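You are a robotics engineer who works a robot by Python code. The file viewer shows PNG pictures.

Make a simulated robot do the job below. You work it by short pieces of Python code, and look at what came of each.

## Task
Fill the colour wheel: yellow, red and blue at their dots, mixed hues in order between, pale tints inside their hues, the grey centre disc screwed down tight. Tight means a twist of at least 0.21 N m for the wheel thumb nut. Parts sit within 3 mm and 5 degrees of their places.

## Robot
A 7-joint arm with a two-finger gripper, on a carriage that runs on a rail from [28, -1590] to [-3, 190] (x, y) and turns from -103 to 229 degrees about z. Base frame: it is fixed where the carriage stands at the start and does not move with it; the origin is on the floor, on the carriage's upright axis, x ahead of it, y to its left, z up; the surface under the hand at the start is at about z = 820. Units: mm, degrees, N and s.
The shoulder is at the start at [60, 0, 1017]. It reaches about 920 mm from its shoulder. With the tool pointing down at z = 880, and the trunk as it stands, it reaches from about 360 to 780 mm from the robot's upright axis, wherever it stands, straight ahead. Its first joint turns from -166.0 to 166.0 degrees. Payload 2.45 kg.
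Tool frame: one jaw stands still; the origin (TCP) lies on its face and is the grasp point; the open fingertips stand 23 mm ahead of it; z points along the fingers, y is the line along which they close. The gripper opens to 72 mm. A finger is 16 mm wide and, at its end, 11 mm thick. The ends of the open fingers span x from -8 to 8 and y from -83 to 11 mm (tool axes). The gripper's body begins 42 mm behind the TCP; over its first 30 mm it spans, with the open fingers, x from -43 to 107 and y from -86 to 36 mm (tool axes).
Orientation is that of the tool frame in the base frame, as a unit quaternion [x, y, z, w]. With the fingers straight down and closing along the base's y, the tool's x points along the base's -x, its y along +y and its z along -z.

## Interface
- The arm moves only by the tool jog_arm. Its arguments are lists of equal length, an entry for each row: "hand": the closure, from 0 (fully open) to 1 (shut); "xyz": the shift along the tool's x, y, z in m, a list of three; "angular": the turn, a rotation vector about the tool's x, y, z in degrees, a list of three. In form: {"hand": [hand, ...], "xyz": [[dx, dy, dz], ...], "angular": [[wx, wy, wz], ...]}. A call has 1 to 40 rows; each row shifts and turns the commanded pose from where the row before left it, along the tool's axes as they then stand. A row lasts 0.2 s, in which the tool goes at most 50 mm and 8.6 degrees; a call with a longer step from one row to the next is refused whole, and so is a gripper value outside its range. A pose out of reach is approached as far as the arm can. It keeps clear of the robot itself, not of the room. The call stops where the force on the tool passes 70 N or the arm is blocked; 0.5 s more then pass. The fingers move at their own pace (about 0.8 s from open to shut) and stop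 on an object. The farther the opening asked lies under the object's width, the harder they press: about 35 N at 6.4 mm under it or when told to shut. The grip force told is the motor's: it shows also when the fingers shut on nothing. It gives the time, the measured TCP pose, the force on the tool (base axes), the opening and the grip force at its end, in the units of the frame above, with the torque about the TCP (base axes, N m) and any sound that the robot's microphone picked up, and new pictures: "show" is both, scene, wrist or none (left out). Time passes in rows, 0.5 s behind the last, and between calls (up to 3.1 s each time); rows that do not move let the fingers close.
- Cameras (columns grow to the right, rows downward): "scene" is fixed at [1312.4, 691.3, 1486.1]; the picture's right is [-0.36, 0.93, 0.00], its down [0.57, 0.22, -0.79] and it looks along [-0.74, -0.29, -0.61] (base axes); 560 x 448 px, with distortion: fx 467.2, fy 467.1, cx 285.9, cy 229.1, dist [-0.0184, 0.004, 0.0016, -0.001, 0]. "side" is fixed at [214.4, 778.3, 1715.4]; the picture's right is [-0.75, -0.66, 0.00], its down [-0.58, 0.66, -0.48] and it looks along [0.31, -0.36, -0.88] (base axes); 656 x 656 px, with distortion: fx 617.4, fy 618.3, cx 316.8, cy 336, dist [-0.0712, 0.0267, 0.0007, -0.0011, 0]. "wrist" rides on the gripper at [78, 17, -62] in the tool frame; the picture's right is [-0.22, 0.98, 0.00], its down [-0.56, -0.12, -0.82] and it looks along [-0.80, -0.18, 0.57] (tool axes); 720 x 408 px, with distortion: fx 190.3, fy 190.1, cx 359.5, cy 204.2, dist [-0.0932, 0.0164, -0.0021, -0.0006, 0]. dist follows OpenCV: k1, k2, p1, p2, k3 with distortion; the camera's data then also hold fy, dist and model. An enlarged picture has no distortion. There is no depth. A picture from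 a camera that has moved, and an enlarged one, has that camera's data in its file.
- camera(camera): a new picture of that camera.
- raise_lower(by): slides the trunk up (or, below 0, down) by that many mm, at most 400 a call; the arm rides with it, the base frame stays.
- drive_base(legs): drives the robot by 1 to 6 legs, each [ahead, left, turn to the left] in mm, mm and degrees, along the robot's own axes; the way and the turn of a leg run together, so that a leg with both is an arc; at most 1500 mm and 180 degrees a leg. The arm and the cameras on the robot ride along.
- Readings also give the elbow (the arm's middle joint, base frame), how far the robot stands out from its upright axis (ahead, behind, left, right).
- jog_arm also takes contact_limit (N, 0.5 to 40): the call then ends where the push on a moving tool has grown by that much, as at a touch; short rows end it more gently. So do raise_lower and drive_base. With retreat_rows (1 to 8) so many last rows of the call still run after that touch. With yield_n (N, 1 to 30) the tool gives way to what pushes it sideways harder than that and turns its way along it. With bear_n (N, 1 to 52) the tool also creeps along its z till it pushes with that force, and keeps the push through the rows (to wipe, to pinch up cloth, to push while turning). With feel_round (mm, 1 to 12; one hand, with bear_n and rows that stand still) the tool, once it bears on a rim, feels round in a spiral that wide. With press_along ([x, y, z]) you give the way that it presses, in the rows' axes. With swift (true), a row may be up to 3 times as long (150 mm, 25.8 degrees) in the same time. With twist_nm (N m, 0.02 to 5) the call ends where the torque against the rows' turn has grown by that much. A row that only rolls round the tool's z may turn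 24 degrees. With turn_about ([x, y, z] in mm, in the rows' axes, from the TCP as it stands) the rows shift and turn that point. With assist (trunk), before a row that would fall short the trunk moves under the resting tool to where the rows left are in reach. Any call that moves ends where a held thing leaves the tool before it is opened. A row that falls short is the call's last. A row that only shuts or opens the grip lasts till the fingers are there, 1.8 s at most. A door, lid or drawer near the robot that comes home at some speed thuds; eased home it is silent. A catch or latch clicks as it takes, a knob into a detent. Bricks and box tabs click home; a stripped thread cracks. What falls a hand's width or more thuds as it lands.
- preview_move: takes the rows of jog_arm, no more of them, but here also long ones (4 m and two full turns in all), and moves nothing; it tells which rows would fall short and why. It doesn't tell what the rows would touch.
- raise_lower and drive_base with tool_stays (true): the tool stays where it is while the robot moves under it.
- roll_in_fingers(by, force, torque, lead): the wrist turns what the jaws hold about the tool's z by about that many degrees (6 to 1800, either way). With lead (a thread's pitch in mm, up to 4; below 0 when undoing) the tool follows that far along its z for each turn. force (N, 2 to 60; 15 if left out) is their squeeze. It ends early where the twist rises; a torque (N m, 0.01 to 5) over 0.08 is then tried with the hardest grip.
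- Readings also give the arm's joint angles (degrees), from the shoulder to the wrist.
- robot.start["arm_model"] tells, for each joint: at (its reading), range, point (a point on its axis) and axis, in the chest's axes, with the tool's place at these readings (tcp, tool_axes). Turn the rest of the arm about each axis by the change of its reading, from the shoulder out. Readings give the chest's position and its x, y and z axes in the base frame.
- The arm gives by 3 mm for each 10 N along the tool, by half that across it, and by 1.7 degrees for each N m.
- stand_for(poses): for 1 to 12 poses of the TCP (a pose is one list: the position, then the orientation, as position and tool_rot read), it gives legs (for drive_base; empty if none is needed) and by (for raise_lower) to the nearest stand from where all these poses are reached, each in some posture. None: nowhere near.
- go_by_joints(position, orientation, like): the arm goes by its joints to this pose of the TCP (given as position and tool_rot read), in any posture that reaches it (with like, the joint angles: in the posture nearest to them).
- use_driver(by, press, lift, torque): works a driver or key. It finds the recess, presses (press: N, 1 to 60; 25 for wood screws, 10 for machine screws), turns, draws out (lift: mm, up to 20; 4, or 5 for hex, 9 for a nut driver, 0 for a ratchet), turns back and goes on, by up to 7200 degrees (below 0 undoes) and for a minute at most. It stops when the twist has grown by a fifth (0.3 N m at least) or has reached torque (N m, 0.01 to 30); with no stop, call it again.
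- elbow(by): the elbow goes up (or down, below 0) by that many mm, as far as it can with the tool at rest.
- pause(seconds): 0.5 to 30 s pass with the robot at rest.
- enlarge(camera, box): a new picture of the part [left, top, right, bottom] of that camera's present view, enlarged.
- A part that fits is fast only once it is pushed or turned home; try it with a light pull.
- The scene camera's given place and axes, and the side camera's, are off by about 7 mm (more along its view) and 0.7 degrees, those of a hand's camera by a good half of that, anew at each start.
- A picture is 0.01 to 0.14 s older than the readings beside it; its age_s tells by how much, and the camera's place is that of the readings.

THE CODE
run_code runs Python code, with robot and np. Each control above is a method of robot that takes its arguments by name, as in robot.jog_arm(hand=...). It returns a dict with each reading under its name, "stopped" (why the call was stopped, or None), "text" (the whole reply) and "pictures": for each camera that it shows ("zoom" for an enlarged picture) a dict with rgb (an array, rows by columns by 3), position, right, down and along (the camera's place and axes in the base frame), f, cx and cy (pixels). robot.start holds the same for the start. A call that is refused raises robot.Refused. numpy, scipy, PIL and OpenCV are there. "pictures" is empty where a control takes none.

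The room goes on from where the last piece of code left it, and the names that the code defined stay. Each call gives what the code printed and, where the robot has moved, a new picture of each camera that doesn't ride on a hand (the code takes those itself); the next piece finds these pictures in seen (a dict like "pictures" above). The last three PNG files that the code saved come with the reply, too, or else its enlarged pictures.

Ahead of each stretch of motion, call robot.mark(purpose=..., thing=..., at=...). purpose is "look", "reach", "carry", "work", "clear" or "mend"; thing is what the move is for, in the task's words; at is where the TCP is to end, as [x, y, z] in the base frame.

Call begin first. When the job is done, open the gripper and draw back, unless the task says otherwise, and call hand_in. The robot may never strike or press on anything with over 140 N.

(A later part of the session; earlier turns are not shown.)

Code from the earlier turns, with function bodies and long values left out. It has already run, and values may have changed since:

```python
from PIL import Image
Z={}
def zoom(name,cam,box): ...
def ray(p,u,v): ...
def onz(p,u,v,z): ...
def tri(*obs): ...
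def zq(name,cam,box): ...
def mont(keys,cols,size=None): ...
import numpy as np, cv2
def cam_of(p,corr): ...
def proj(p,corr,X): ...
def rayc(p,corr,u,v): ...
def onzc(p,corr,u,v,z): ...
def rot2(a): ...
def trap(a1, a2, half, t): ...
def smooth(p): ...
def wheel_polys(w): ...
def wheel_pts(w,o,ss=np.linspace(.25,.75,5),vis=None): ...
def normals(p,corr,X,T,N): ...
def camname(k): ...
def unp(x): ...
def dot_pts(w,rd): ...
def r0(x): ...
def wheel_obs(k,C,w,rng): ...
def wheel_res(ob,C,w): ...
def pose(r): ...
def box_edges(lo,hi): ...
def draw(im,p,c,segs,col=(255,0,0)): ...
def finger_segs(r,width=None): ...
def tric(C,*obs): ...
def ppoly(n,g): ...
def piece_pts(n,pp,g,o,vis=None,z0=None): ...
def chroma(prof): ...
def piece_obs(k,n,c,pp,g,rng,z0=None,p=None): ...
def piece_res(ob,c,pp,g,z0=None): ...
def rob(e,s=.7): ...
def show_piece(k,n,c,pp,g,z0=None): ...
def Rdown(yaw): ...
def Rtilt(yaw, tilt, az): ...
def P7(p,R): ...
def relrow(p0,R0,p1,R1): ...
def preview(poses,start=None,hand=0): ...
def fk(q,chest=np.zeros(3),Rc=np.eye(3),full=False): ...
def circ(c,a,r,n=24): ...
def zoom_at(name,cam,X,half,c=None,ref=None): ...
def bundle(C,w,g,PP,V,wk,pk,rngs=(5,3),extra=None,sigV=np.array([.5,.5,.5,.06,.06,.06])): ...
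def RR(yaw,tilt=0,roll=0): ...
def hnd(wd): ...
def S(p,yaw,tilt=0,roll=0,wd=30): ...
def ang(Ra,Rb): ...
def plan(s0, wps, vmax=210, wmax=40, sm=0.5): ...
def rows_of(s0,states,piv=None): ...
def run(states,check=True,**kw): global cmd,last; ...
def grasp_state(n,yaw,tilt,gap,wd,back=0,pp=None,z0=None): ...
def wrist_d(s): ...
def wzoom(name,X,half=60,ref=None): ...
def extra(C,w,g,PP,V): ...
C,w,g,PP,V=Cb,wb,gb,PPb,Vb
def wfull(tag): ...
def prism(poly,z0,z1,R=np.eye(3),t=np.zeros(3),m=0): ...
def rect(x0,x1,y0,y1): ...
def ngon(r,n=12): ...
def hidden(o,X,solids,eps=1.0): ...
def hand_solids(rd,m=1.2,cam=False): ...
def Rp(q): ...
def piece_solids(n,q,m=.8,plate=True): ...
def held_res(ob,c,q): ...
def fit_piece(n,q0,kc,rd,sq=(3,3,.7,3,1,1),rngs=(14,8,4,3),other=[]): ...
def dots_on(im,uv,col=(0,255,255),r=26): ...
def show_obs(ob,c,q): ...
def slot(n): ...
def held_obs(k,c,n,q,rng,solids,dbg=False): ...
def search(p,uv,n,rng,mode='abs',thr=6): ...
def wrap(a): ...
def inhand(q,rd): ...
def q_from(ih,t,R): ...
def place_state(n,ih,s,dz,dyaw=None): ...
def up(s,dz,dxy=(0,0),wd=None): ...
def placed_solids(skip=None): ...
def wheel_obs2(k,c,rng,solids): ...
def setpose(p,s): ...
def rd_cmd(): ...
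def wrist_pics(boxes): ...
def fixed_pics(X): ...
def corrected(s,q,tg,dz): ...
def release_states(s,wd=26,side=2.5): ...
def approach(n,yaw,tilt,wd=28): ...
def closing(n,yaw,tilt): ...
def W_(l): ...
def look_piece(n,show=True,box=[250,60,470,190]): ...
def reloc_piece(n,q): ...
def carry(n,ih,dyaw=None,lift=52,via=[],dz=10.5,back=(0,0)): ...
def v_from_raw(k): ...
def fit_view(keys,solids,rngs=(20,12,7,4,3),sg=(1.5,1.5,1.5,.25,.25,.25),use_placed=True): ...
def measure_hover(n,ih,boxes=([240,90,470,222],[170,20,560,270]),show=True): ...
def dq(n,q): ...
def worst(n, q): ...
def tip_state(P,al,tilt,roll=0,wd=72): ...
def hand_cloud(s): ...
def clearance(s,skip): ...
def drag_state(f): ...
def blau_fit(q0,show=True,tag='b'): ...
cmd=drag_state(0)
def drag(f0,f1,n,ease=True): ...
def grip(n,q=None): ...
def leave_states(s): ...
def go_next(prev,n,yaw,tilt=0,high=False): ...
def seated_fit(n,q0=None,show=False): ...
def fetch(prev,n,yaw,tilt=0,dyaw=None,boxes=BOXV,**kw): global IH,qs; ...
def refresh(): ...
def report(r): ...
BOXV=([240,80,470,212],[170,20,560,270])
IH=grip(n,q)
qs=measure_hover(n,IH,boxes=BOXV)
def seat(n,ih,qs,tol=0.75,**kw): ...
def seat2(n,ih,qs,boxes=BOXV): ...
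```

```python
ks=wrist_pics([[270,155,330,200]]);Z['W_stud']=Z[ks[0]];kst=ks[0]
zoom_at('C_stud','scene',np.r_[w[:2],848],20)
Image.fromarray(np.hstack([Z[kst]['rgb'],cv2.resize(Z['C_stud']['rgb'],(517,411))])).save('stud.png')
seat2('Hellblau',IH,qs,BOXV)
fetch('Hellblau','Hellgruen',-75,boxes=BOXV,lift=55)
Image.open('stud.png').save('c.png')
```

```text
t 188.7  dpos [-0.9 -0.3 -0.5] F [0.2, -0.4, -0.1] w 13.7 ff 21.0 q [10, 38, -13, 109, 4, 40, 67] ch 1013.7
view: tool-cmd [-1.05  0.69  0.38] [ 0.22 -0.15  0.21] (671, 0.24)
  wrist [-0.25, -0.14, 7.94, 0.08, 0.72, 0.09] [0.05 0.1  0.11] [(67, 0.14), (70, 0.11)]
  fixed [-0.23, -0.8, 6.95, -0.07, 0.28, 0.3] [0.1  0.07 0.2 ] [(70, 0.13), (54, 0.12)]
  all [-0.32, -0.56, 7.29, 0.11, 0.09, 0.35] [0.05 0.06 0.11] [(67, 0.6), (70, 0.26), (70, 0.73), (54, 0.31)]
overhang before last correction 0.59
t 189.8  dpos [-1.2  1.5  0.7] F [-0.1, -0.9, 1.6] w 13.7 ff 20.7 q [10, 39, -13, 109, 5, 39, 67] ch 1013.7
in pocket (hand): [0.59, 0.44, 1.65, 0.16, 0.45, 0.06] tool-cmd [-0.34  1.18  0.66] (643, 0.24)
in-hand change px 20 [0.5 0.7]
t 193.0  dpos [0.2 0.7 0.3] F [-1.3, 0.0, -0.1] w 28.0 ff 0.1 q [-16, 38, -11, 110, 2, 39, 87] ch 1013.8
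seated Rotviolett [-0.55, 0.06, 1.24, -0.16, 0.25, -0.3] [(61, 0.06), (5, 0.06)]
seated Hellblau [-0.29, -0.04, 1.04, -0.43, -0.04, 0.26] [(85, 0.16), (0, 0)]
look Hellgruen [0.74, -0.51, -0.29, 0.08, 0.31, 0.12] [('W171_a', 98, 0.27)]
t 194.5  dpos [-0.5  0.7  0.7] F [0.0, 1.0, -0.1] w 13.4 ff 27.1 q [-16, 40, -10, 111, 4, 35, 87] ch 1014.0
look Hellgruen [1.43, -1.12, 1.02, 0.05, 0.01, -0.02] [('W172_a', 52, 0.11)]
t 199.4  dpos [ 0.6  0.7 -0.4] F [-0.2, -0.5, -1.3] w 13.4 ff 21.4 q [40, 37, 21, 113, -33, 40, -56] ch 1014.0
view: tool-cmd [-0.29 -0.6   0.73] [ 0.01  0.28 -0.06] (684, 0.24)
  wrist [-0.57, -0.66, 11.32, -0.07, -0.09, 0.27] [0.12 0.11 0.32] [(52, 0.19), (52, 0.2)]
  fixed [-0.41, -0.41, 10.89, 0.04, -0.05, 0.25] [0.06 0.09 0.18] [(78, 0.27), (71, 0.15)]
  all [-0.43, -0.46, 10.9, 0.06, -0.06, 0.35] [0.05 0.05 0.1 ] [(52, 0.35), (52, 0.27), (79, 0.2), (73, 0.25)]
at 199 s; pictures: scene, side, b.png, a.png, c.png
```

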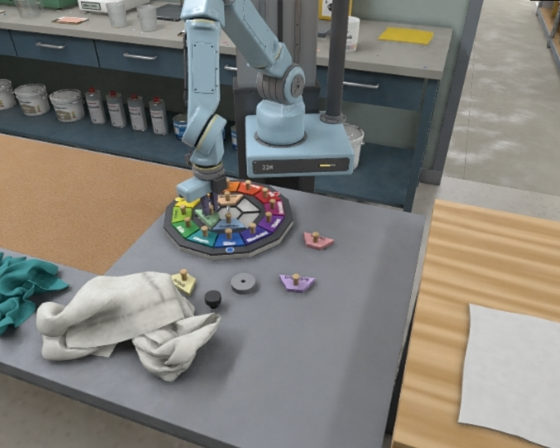

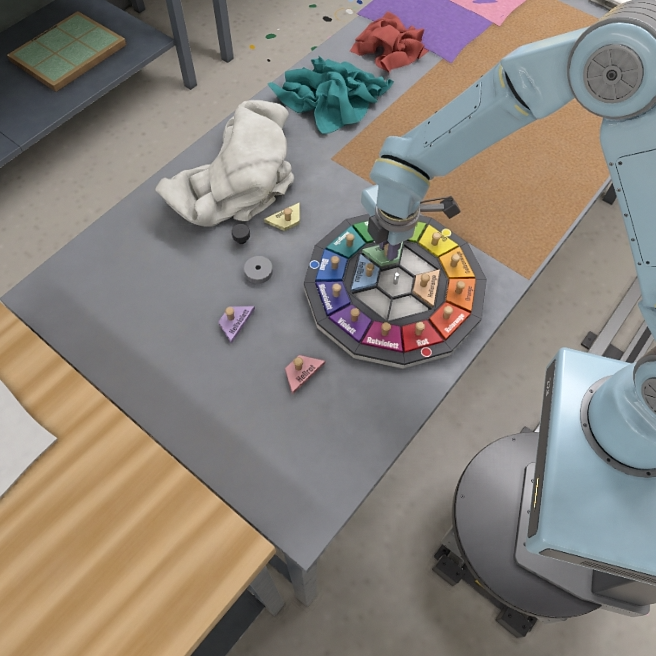

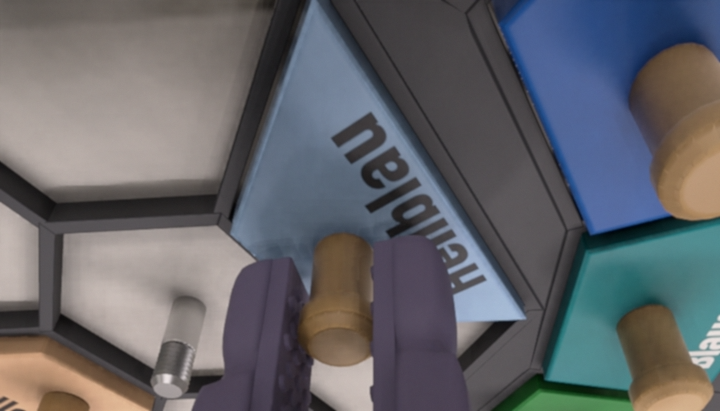

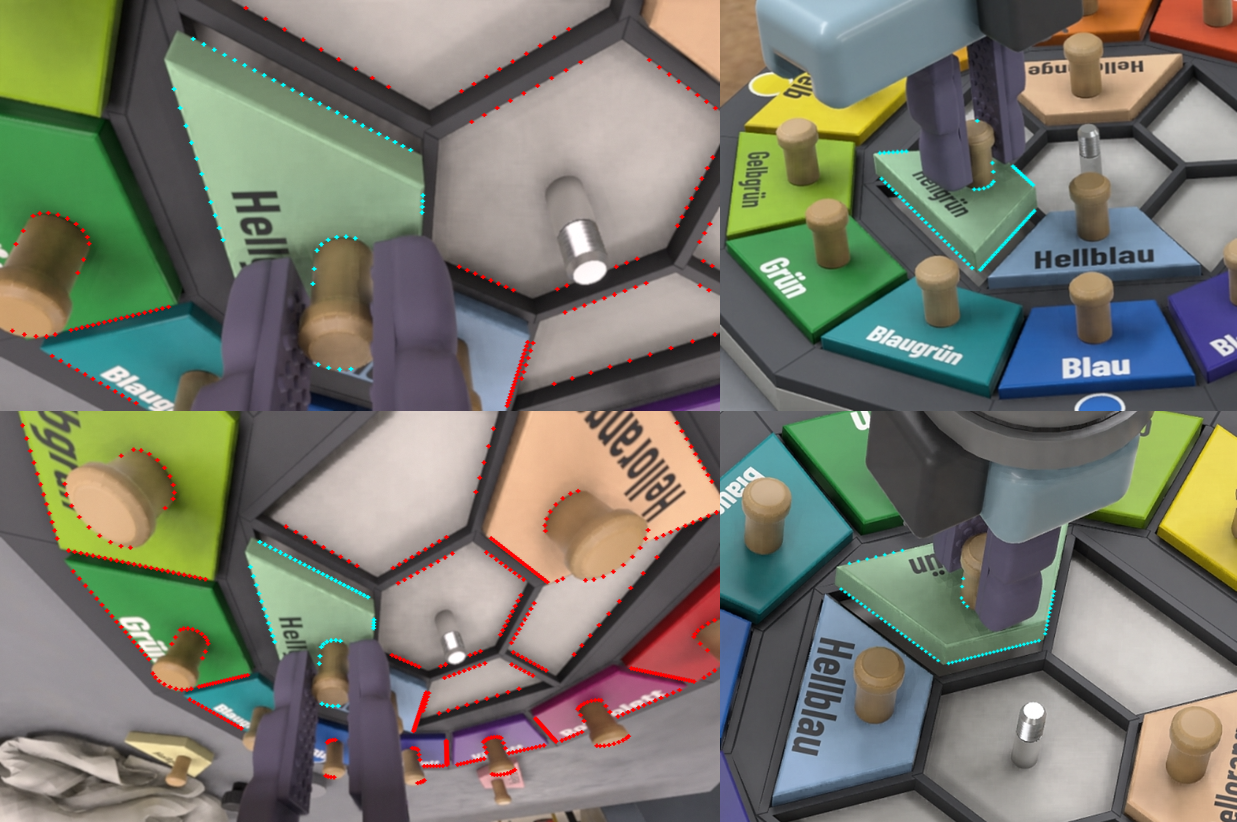

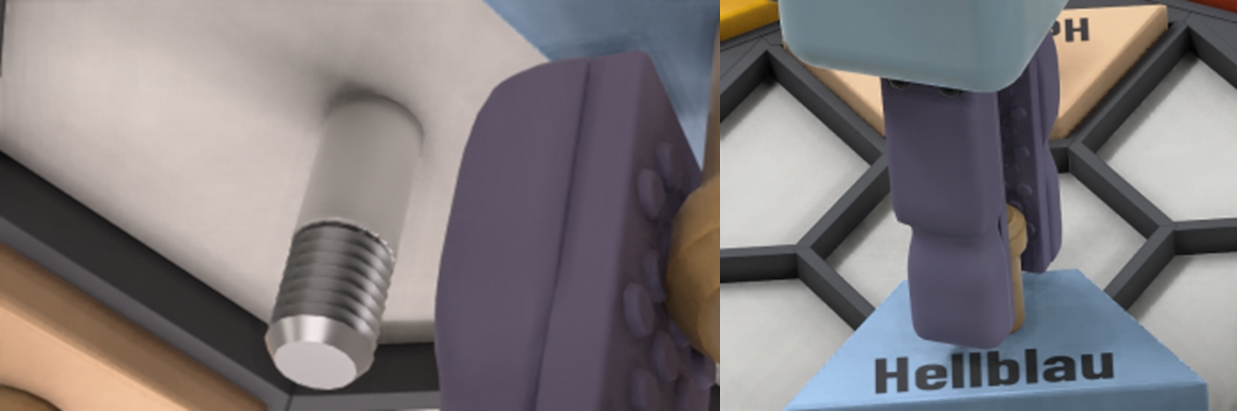

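```python
seat2('Hellgruen',IH,qs,BOXV)
fetch('Hellgruen','Hellviolett',70,boxes=BOXV,lift=55)
```

```text
t 199.9  dpos [-0.5  0.2 -1. ] F [-0.6, 0.1, -0.3] w 13.4 ff 21.2 q [40, 38, 21, 113, -33, 39, -56] ch 1014.0
view: tool-cmd [-0.49 -1.18 -0.06] [ 0.01  0.28 -0.08] (656, 0.25)
  wrist [-0.31, -0.78, 7.02, -0.15, -0.13, 0.22] [0.13 0.11 0.32] [(52, 0.18), (52, 0.34)]
  fixed [-0.15, -0.55, 6.57, -0.1, -0.12, 0.13] [0.06 0.09 0.2 ] [(74, 0.31), (71, 0.15)]
  all [-0.16, -0.59, 6.59, -0.07, -0.16, 0.22] [0.05 0.05 0.1 ] [(52, 0.26), (52, 0.45), (75, 0.31), (73, 0.29)]
overhang before last correction 0.46
t 201.5 stopped in row 4: the force on the tool changed by as much as was asked; the commanded pose now lies on the row's line, as far along as the tool got dpos [-0.9  0.9  0.5] F [0.2, 0.1, -0.1] w 13.4 ff 21.3 q [39, 38, 20, 113, -33, 38, -55] ch 1014.0
in pocket (hand): [-0.61, 0.15, 1.62, -0.13, -0.01, 0.25] tool-cmd [-0.9  -0.53  0.44] (625, 0.23)
resync z 0.0
in-hand change px 27 [0.3 0.7]
t 205.2  dpos [-1.9  1.   1. ] F [0.2, -0.2, -0.3] w 27.2 ff 0.1 q [10, 57, 20, 68, -38, 69, -53] ch 1014.0
seated Rotviolett [-0.55, 0.08, 1.25, -0.12, 0.07, -0.0] [(0, 0), (86, 0.11)]
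seated Hellblau [-0.2, 0.0, 1.1, -0.36, -0.09, -0.09] [(85, 0.21), (51, 0.18)]
seated Hellgruen [0.3, 0.24, 1.27, -0.55, 0.37, -0.68] [(62, 0.15), (10, 0.07)]
look Hellviolett [2.41, 1.51, -1.33, -0.12, -0.07, -0.11] [('W182_a', 91, 0.09)]
t 206.8  dpos [-0.7 -0.6  1.5] F [-0.1, 0.3, 0.4] w 13.5 ff 21.4 q [10, 60, 19, 66, -38, 68, -53] ch 1014.0
look Hellviolett [-1.33, 0.03, -0.86, -0.4, -0.15, -0.06] [('W183_a', 70, 0.12)]
t 211.0  dpos [0.3 0.3 2.2] F [0.5, 1.2, 0.2] w 13.5 ff 20.9 q [12, 34, -2, 117, -6, 35, 34] ch 1014.1
view: tool-cmd [-1.37 -0.18  2.14] [ 0.07  0.09 -0.01] (663, 0.26)
  wrist [-1.54, 0.09, 12.72, -0.1, 0.43, 0.47] [0.09 0.09 0.13] [(70, 0.21), (72, 0.28)]
  fixed [-1.42, -0.36, 12.36, 0.19, 0.2, -0.19] [0.12 0.1  0.23] [(82, 0.21), (23, 0.13)]
  all [-1.4, -0.09, 12.48, -0.03, 0.26, 0.11] [0.06 0.06 0.11] [(70, 0.31), (72, 0.4), (78, 0.41), (23, 0.07)]
at 211 s; pictures: scene, side, b.png, c.png, a.png
```

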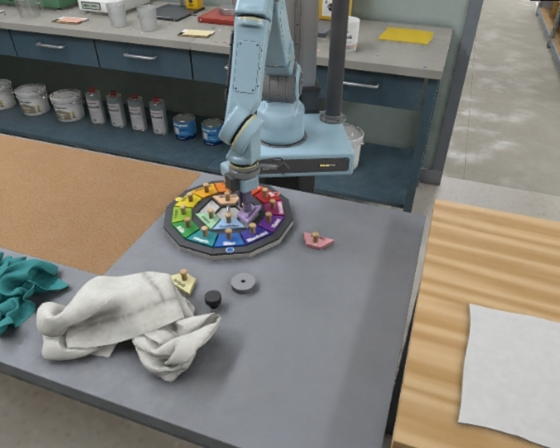

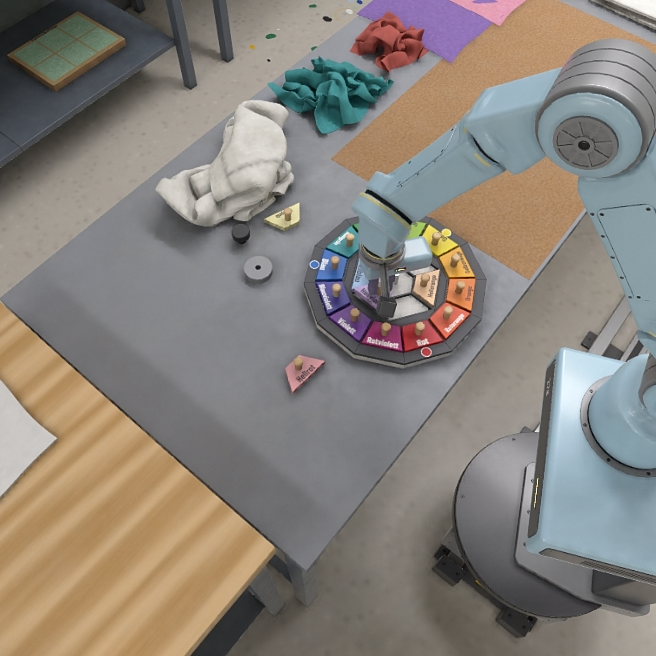

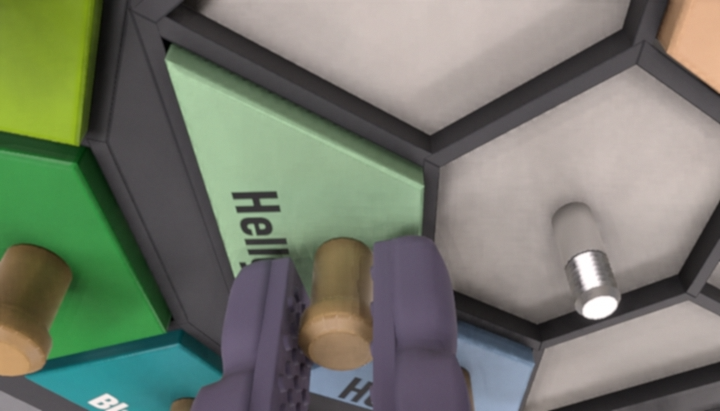

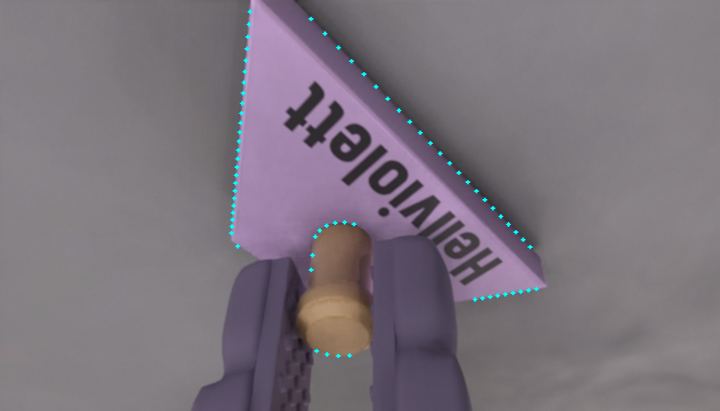

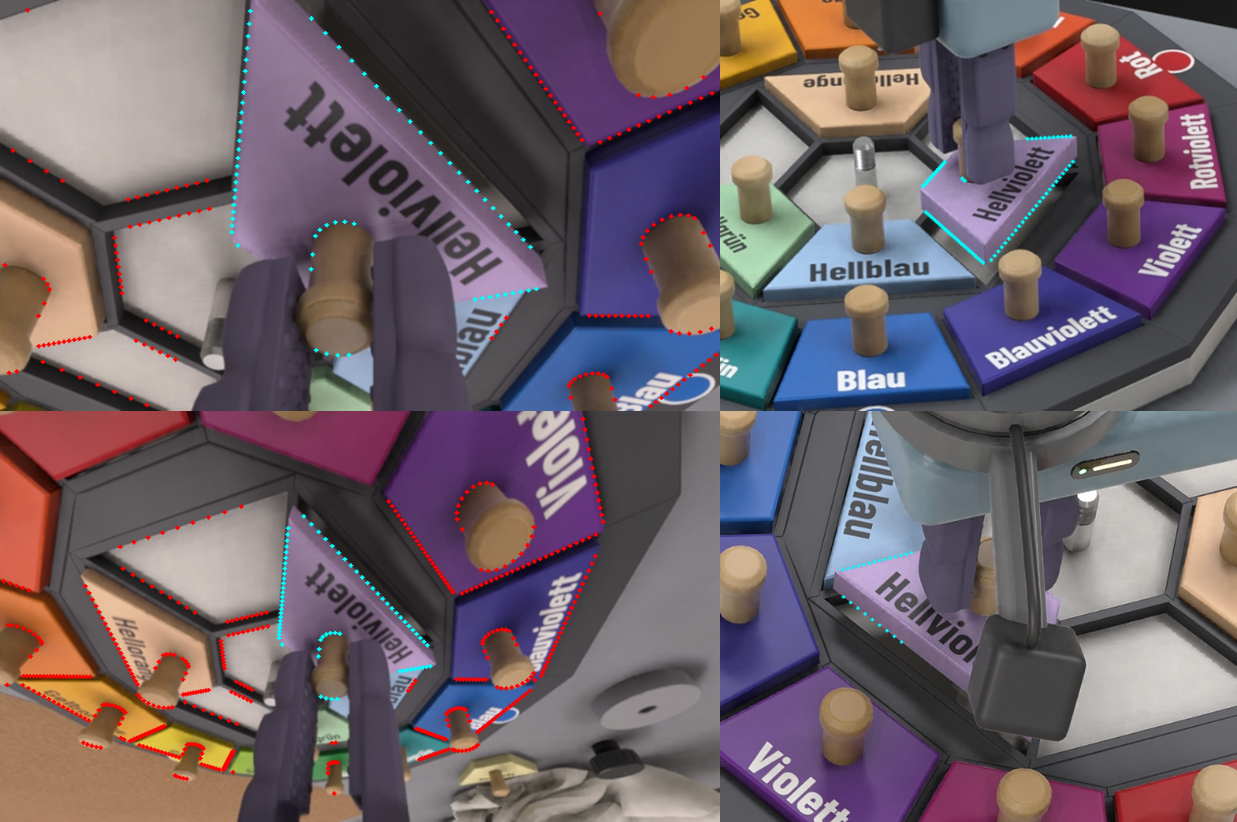

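```python
cmd[2]+=1.3;cmd[0]-=.6
seat2('Hellviolett',IH,qs,BOXV)
def hc(s):
    d=hand_cloud(s);R=RR(*s[3:6]);G=np.stack(np.meshgrid([-8,8],[-s[6]-12,-s[6]],np.linspace(-42,23,7)),-1).reshape(-1,3)@R.T+s[:3]
    return np.vstack([d['fixed'],d['body'],d['box'],G])
s_h=grasp_state('Hellgelb',5,0,4,28)
NUT=tric(C,('s_nut',222,187),('c_nut',159,247))[0];DISC=tric(C,('s_nut',351,454),('c_nut',372,146))[0];print(NUT,DISC)
s_n=S(NUT+[-20*np.sin(np.radians(0)),20,10],0,0,0,44)
ims=[]
for k,c in (('S0',C['side']),('W2_full',C['wrist']+V['W2'])):
    im=Z[k]['rgb'].copy()
    if k=='S0': im=cv2.resize(im[80:300,130:350],None,fx=3,fy=3);f=lambda uv:(uv-[130,80]+.5)*3-.5
    else: im=cv2.resize(im[150:370,400:680],None,fx=3,fy=3);f=lambda uv:(uv-[400,150]+.5)*3-.5
    dots_on(im,f(proj(Z[k],c,hc(s_h))),(0,255,255),14);dots_on(im,f(proj(Z[k],c,hc(s_n))),(255,0,0),14);ims.append(im)
Image.fromarray(np.hstack(ims)).save('c.png')
ks=wrist_pics([[420,150,620,290]]);Image.fromarray(Z[ks[0]]['rgb']).save('a.png')
```

```text
t 211.4  dpos [0.4 0.4 0.2] F [0.0, 0.0, -0.6] w 13.5 ff 20.5 q [12, 34, -2, 116, -6, 34, 34] ch 1014.1
view: tool-cmd [-0.33  0.67  0.68] [0.08 0.1  0.08] (663, 0.24)
  wrist [0.3, 1.03, 7.47, 0.05, 0.38, 0.42] [0.09 0.09 0.13] [(70, 0.17), (72, 0.29)]
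  fixed [0.3, 0.62, 7.25, 0.09, 0.33, -0.29] [0.12 0.1  0.22] [(76, 0.12), (23, 0.06)]
  all [0.42, 0.91, 7.41, 0.13, 0.15, 0.04] [0.06 0.05 0.11] [(70, 0.25), (72, 0.4), (72, 0.37), (23, 0.35)]
t 212.1  dpos [-0.3  1.3 -0.6] F [0.5, -0.3, 0.5] w 13.5 ff 21.1 q [13, 34, -2, 116, -6, 34, 34] ch 1014.1
view: tool-cmd [-0.45  0.04 -0.18] [0.08 0.08 0.1 ] (637, 0.26)
  wrist [-0.06, -0.24, 6.57, -0.01, 0.35, 0.4] [0.09 0.09 0.13] [(70, 0.18), (72, 0.27)]
  fixed [0.09, -0.59, 6.23, 0.24, 0.25, -0.26] [0.13 0.12 0.26] [(54, 0.16), (23, 0.05)]
  all [0.05, -0.35, 6.47, 0.08, 0.07, -0.03] [0.06 0.06 0.11] [(70, 0.21), (72, 0.34), (56, 0.34), (23, 0.15)]
overhang before last correction 0.37
t 213.3  dpos [0.5 1.9 0.8] F [1.0, -0.5, 3.7] w 13.5 ff 21.6 q [12, 35, -2, 116, -5, 33, 34] ch 1014.1
in pocket (hand): [0.28, 0.22, 1.54, 0.03, 0.04, 0.25] tool-cmd [-0.07  0.56  0.5 ] (623, 0.25)
in-hand change px 47 [0.2 0.5]
[759.  341.6 848.3] [688.5 372.6 834.3]
at 213 s; pictures: scene, side, b.png, c.png, a.png
```

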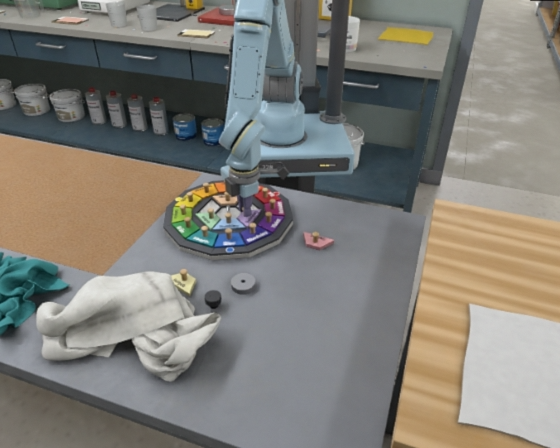

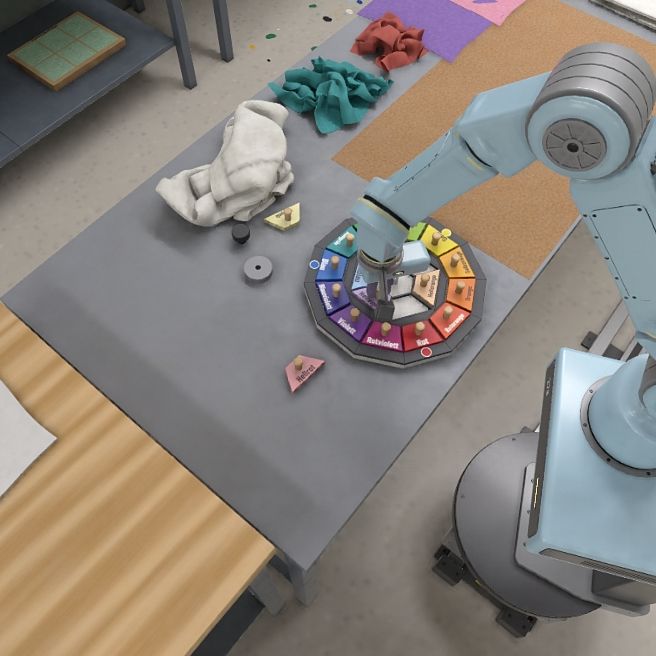

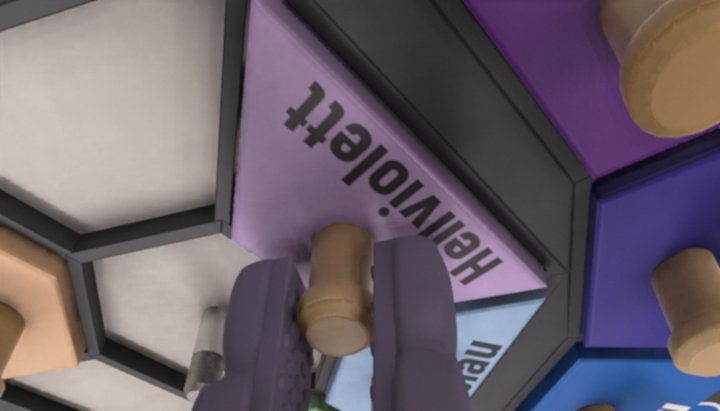

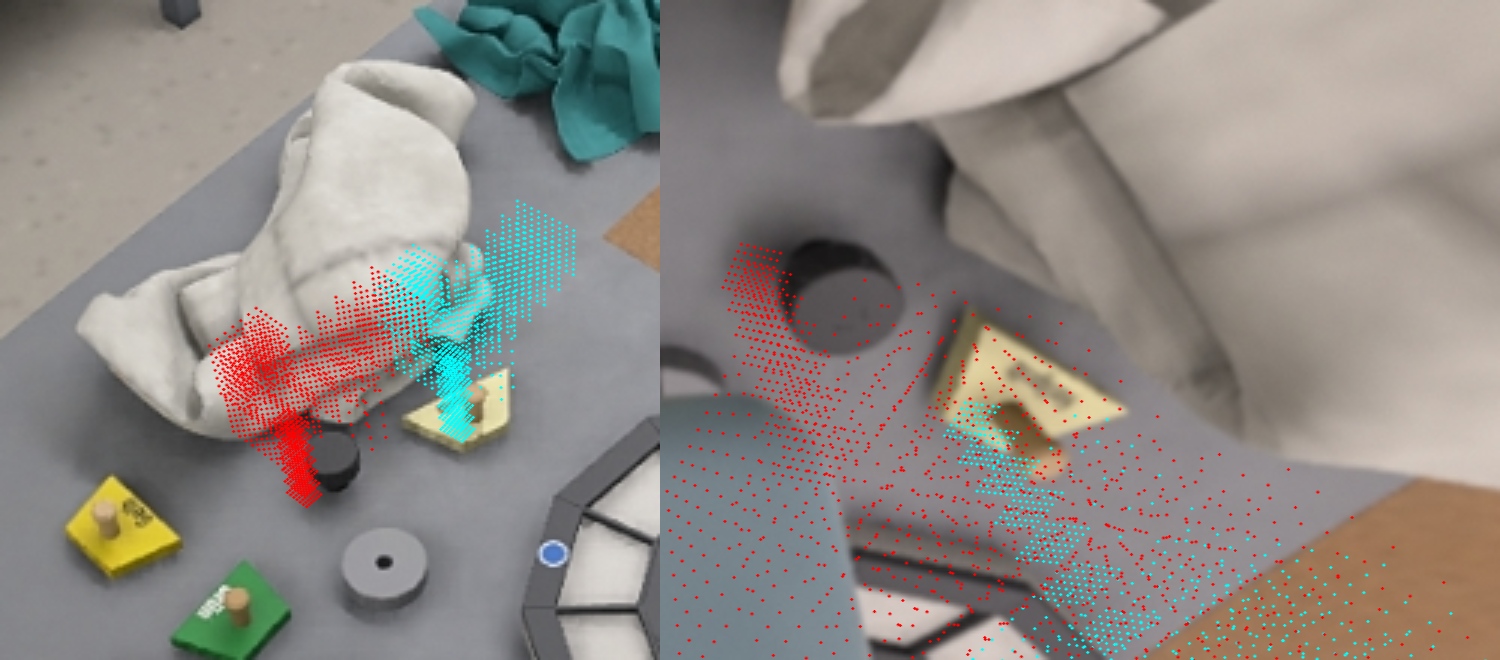

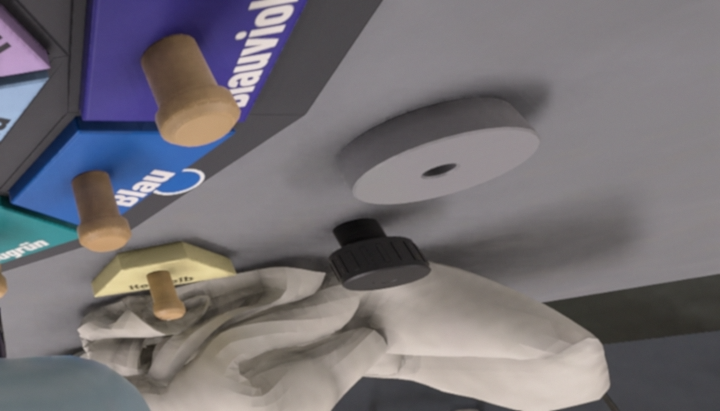

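```python
fetch('Hellviolett','Hellgelb',5,boxes=BOXV,lift=55,back=(-2,0))
```

```text
t 216.6  dpos [ 0.6 -0.6  0.2] F [-0.5, 0.1, -0.8] w 27.4 ff 0.0 q [23, 60, 6, 59, -25, 72, -17] ch 1014.1
seated Rotviolett [-0.53, 0.1, 1.26, -0.09, 0.15, -0.17] [(61, 0.11), (86, 0.11)]
seated Hellgruen [0.2, 0.0, 0.9, -0.11, -0.06, 0.09] [(0, 0), (44, 0.15)]
seated Hellviolett [-0.39, -0.14, 1.08, -0.08, 0.07, -0.13] [(61, 0.2), (57, 0.14)]
look Hellgelb [0.49, 0.47, 1.11, 0.1, -0.06, 0.01] [('W196_a', 94, 0.1)]
t 218.0  dpos [-1.   1.1  1.2] F [-0.4, -0.5, 0.3] w 13.6 ff 27.2 q [23, 61, 5, 59, -25, 70, -17] ch 1014.1
look Hellgelb [1.38, 1.24, -0.49, -0.38, 0.07, 0.05] [('W197_a', 87, 0.06)]
t 221.6  dpos [-1.   2.8 -0. ] F [-0.9, -0.9, 0.0] w 13.6 ff 21.2 q [18, 33, -10, 119, 3, 33, 49] ch 1013.6
view: tool-cmd [-2.09  2.28 -0.71] [-0.06 -0.14  0.09] (590, 0.24)
  wrist [-2.12, 2.32, 9.71, 0.27, -0.07, -0.23] [0.08 0.15 0.18] [(62, 0.13), (64, 0.51)]
  fixed [-2.03, 1.91, 9.32, -0.21, -0.08, 0.18] [0.19 0.14 0.38] [(66, 0.17), (30, 0.27)]
  all [-2.06, 2.11, 9.44, 0.11, 0.01, -0.01] [0.05 0.07 0.15] [(81, 0.17), (82, 0.54), (66, 0.39), (31, 0.13)]
at 222 s; pictures: scene, side, c.png, a.png
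```

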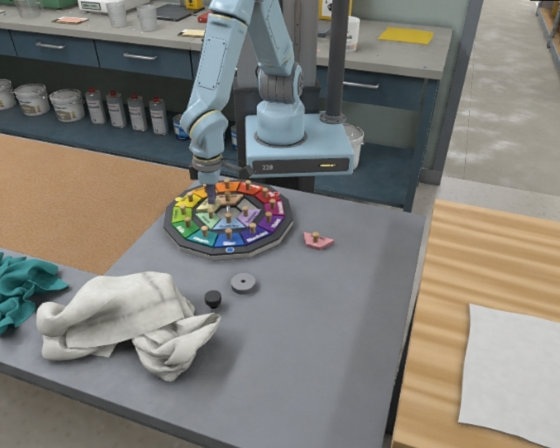

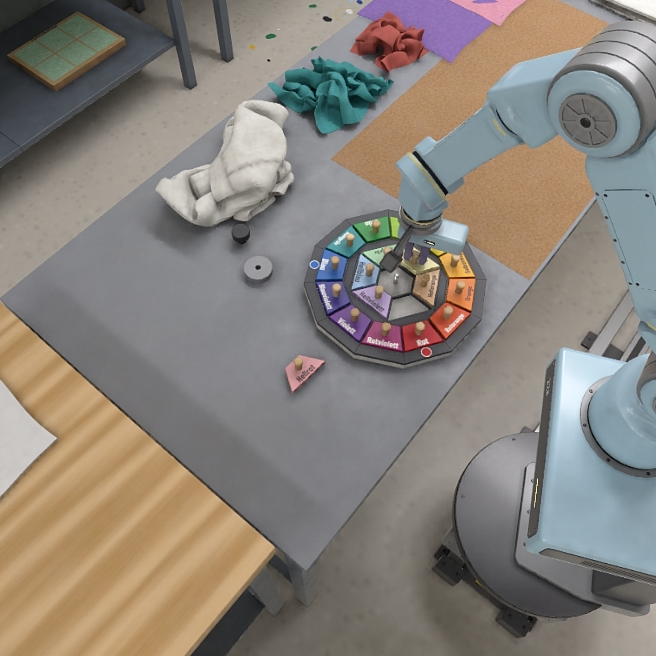

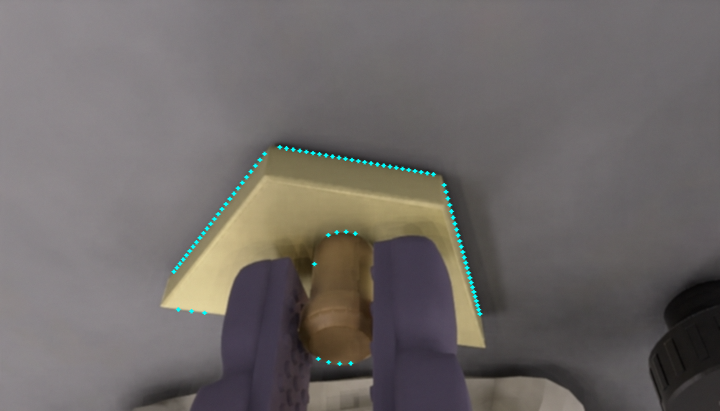

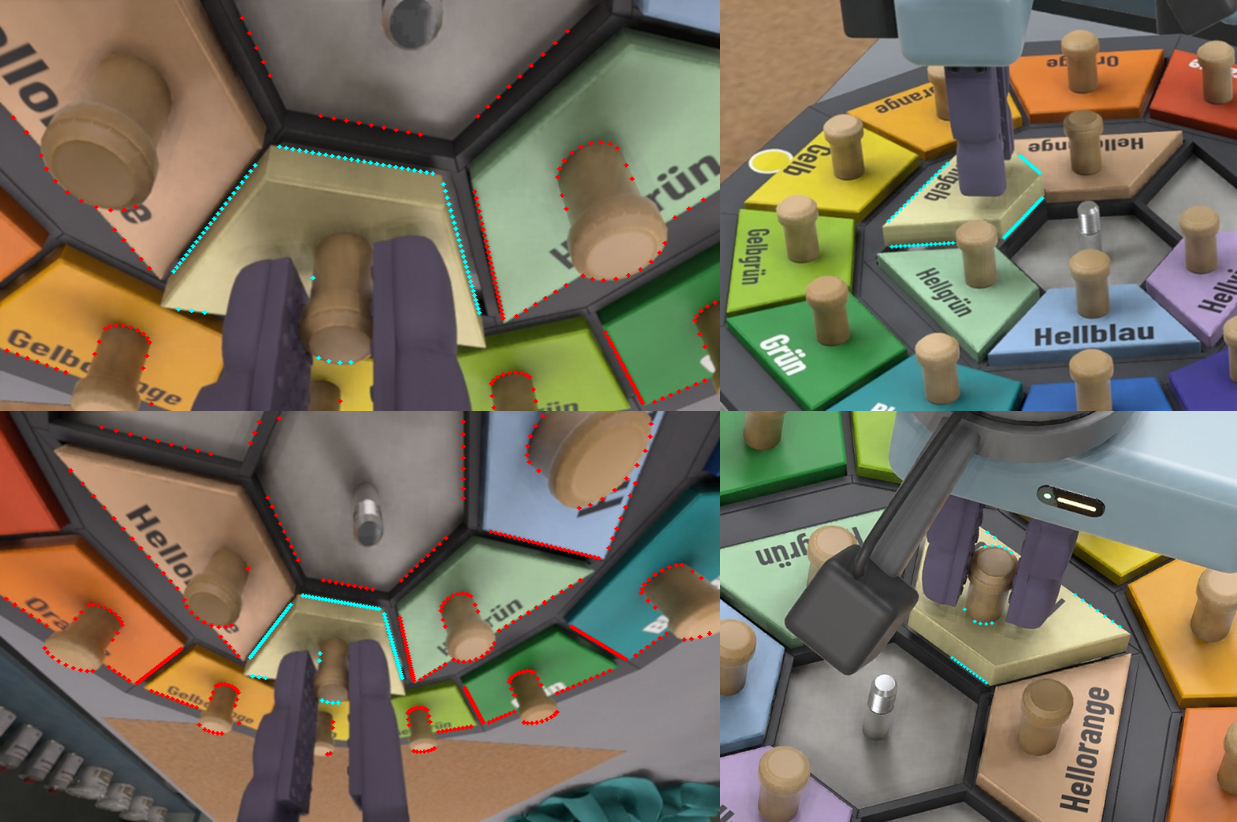

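```python
seat2('Hellgelb',IH,qs,BOXV)
fetch('Hellgelb','Hellrot',-25,boxes=BOXV,lift=55)
```

```text
t 222.2  dpos [-0.3  1.   0.1] F [-0.9, 0.1, -0.9] w 13.6 ff 21.2 q [18, 34, -10, 118, 3, 33, 49] ch 1013.6
view: tool-cmd [-1.57  2.39 -0.2 ] [-0.03 -0.12  0.08] (626, 0.2)
  wrist [0.52, 0.38, 8.24, -0.01, 0.12, -0.11] [0.05 0.11 0.15] [(84, 0.18), (85, 0.4)]
  fixed [0.57, 0.24, 8.24, 0.1, 0.05, -0.29] [0.09 0.14 0.35] [(49, 0.09), (58, 0.11)]
  all [0.53, 0.36, 8.32, -0.02, -0.02, -0.09] [0.04 0.08 0.13] [(84, 0.15), (86, 0.48), (49, 0.15), (58, 0.21)]
overhang before last correction 0.64
t 223.9 stopped in row 4: the force on the tool changed by as much as was asked; the commanded pose now lies on the row's line, as far along as the tool got dpos [-2.4  1.6  0.8] F [-0.5, 0.3, 0.0] w 13.6 ff 21.7 q [19, 34, -10, 119, 4, 32, 49] ch 1013.6
in pocket (hand): [0.07, -0.21, 1.38, -0.28, 0.04, -0.18] tool-cmd [-1.6   2.3   0.45] (597, 0.23)
resync z 0.050313762013661334
in-hand change px 9 [0.5 1.2]
t 227.3  dpos [-0.4  1.3  0.5] F [-0.1, 0.2, 0.4] w 28.2 ff 0.1 q [-6, 42, -2, 99, -10, 46, 42] ch 1013.6
seated Hellgruen [-0.08, -0.01, 0.99, -0.41, 0.27, -0.57] [(62, 0.16), (0, 0)]
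seated Hellgelb [-0.19, -0.38, 1.44, 0.36, 0.35, -0.57] [(57, 0.13), (0, 0)]
look Hellrot [1.11, -0.49, -0.95, 0.02, 0.04, 0.02] [('W206_a', 94, 0.09)]
t 229.4  dpos [-0.2  1.9  0.8] F [-0.3, 0.3, -0.1] w 13.6 ff 21.1 q [-6, 44, -1, 100, -10, 43, 43] ch 1013.6
look Hellrot [1.31, 0.72, -0.62, 0.5, 0.21, -0.07] [('W207_a', 69, 0.13)]
t 232.0  dpos [-0.1  1.7  0.2] F [1.5, -0.6, 0.5] w 13.6 ff 21.2 q [11, 30, -7, 125, 2, 29, 48] ch 1014.1
view: tool-cmd [-0.38  1.57  0.08] [ 0.13 -0.07  0.18] (786, 0.28)
  wrist [-0.4, 1.92, 10.8, 0.35, 0.81, -0.31] [0.06 0.13 0.14] [(71, 0.19), (70, 0.29)]
  fixed [-0.14, 1.82, 10.58, 0.43, 0.13, 0.01] [0.12 0.11 0.33] [(63, 0.1), (21, 0.08)]
  all [-0.36, 1.68, 10.45, 0.22, 0.29, -0.02] [0.05 0.05 0.09] [(71, 0.12), (71, 0.35), (63, 0.12), (21, 0.45)]
at 232 s; pictures: scene, side, b.png, c.png, a.png
```

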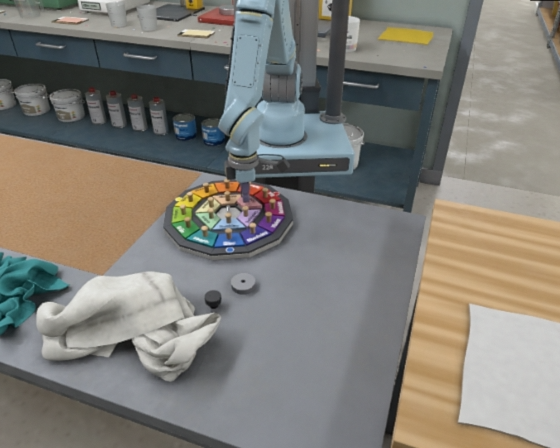

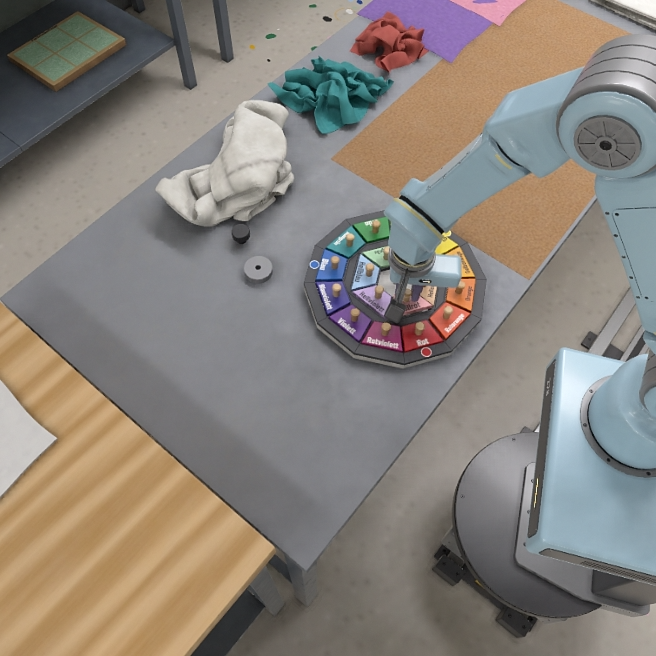

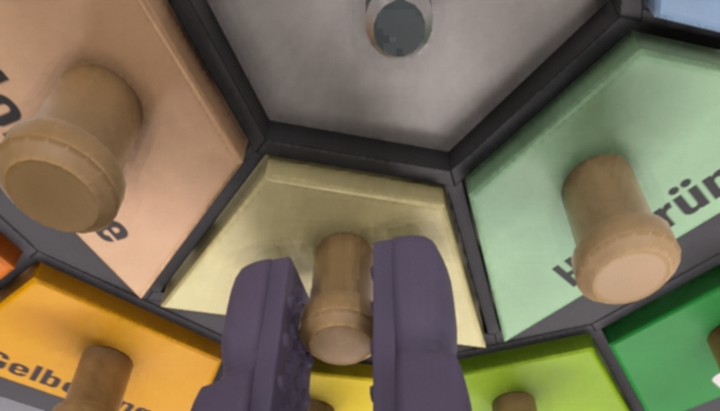

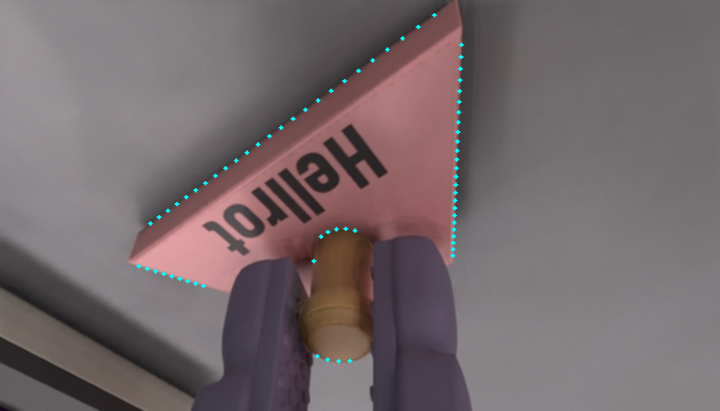

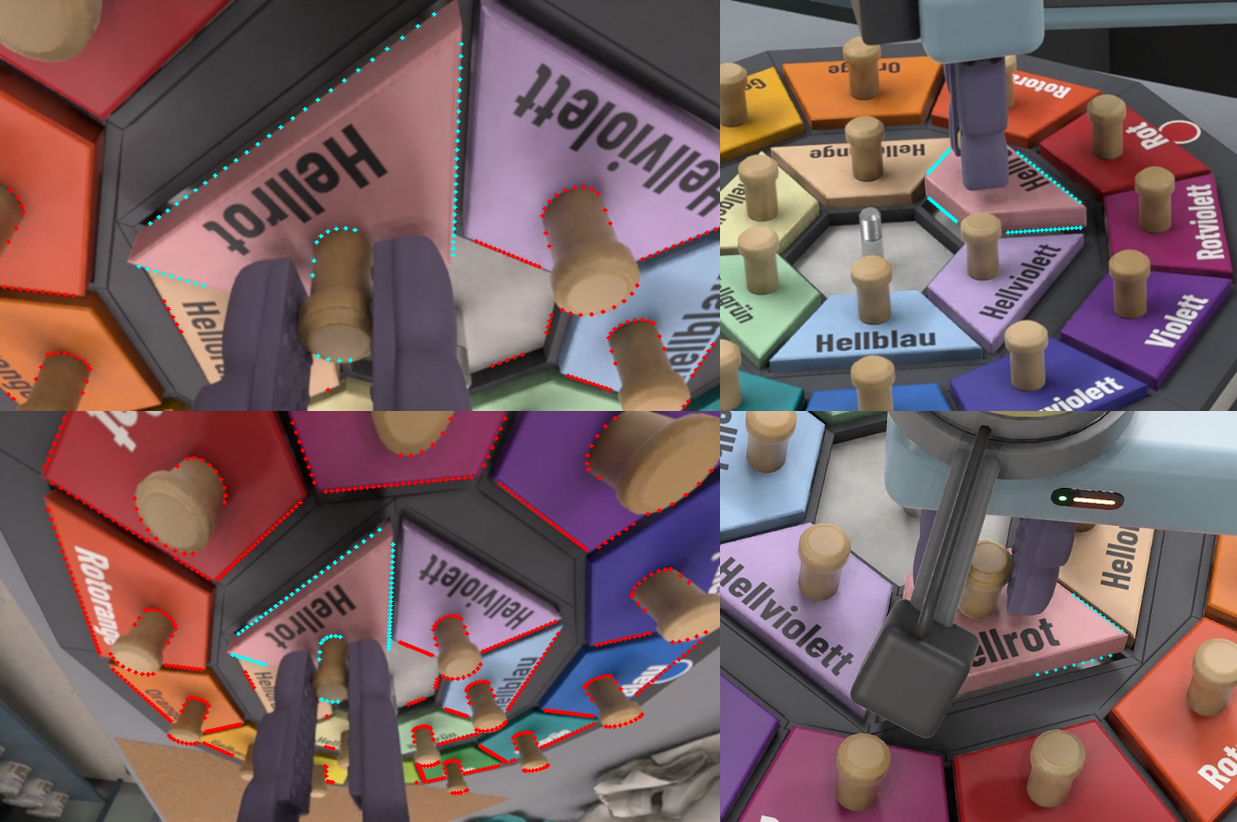

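```python
cmd[:3]+=[-.6,1.3,.3]
seat2('Hellrot',IH,qs,BOXV)
def circ_pts(c,r,z,a0,a1,n=24):
    a=np.radians(np.linspace(a0,a1,n));return np.c_[c[0]+r*np.cos(a),c[1]+r*np.sin(a),np.full(n,z)]
def az_to(k,c,cc=None):
    o,_=cam_of(Z[k],C[camname(k)] if cc is None else cc);return np.degrees(np.arctan2(o[1]-c[1],o[0]-c[0]))
ims=[]
for k in ('s_nut','c_nut'):
    im=Z[k]['rgb'].copy();c=C[camname(k)]
    a=az_to(k,DISC)
    for X in (circ_pts(DISC,23.5,834.3,0,360,50),circ_pts(DISC,4.5,834.3,0,360,16),circ_pts(DISC,23.5,g[0],a-90,a+90)): dots_on(im,proj(Z[k],c,X),r=14)
    a=az_to(k,NUT)
    for X in (circ_pts(NUT,15.5,848.3,0,360,40),circ_pts(NUT,16,835,a-90,a+90),circ_pts(NUT,8.5,g[0],a-70,a+70,12)): dots_on(im,proj(Z[k],c,X),r=14)
    ims.append(cv2.resize(im,None,fx=1.4,fy=1.4,interpolation=cv2.INTER_CUBIC))
Image.fromarray(ims[0]).save('a.png');Image.fromarray(ims[1]).save('b.png')
ims=[]
for k,box in (('S_w4',(270,240,390,400)),('C_w4',(220,140,340,300))):
    im=Z[k]['rgb'].copy();c=C[camname(k)];a=az_to(k,w[:2])
    for X in (circ_pts(w[:2],4,w[3]-w[4],a-90,a+90,7),circ_pts(w[:2],4,848.5,a-90,a+90,7),circ_pts(w[:2],2.9,859,0,360,9)): dots_on(im,proj(Z[k],c,X),(255,0,0),r=8)
    ims.append(cv2.resize(im[box[1]:box[3],box[0]:box[2]],None,fx=5,fy=5,interpolation=cv2.INTER_CUBIC))
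Image.fromarray(np.hstack(ims)).save('c.png')
print(w[:2],tric(C,('S_w0',611,477),('C_w0',465,261)))
```

```text
t 232.6  dpos [1.5 1.2 0.9] F [-0.8, 0.1, 0.0] w 13.6 ff 21.5 q [11, 31, -7, 125, 2, 28, 48] ch 1014.0
view: tool-cmd [0.62 0.72 0.44] [ 0.15 -0.07 -0.1 ] (775, 0.29)
  wrist [0.35, 0.71, 8.41, -0.13, 0.82, -0.39] [0.06 0.12 0.14] [(71, 0.19), (71, 0.3)]
  fixed [0.55, 0.48, 8.17, -0.18, 0.37, -0.31] [0.13 0.12 0.33] [(48, 0.13), (21, 0.04)]
  all [0.41, 0.49, 8.09, -0.22, 0.41, -0.2] [0.05 0.06 0.1 ] [(71, 0.17), (71, 0.36), (48, 0.13), (21, 0.33)]
overhang before last correction 0.74
t 234.2 stopped in row 4: the force on the tool changed by as much as was asked; the commanded pose now lies on the row's line, as far along as the tool got dpos [-0.5  1.   2.1] F [-0.1, 0.2, 0.5] w 13.6 ff 21.0 q [11, 32, -7, 125, 2, 27, 48] ch 1014.0
in pocket (hand): [-0.65, -0.12, 1.24, -0.31, 0.31, -0.24] tool-cmd [-0.06  0.61  0.79] (744, 0.3)
resync z 1.40704529519694
in-hand change px 46 [0.7 1. ]
[488.19962245 242.87737175] (array([488.2, 242.6, 858.7]), 0.2)
at 234 s; pictures: scene, side, a.png, b.png, c.png
```

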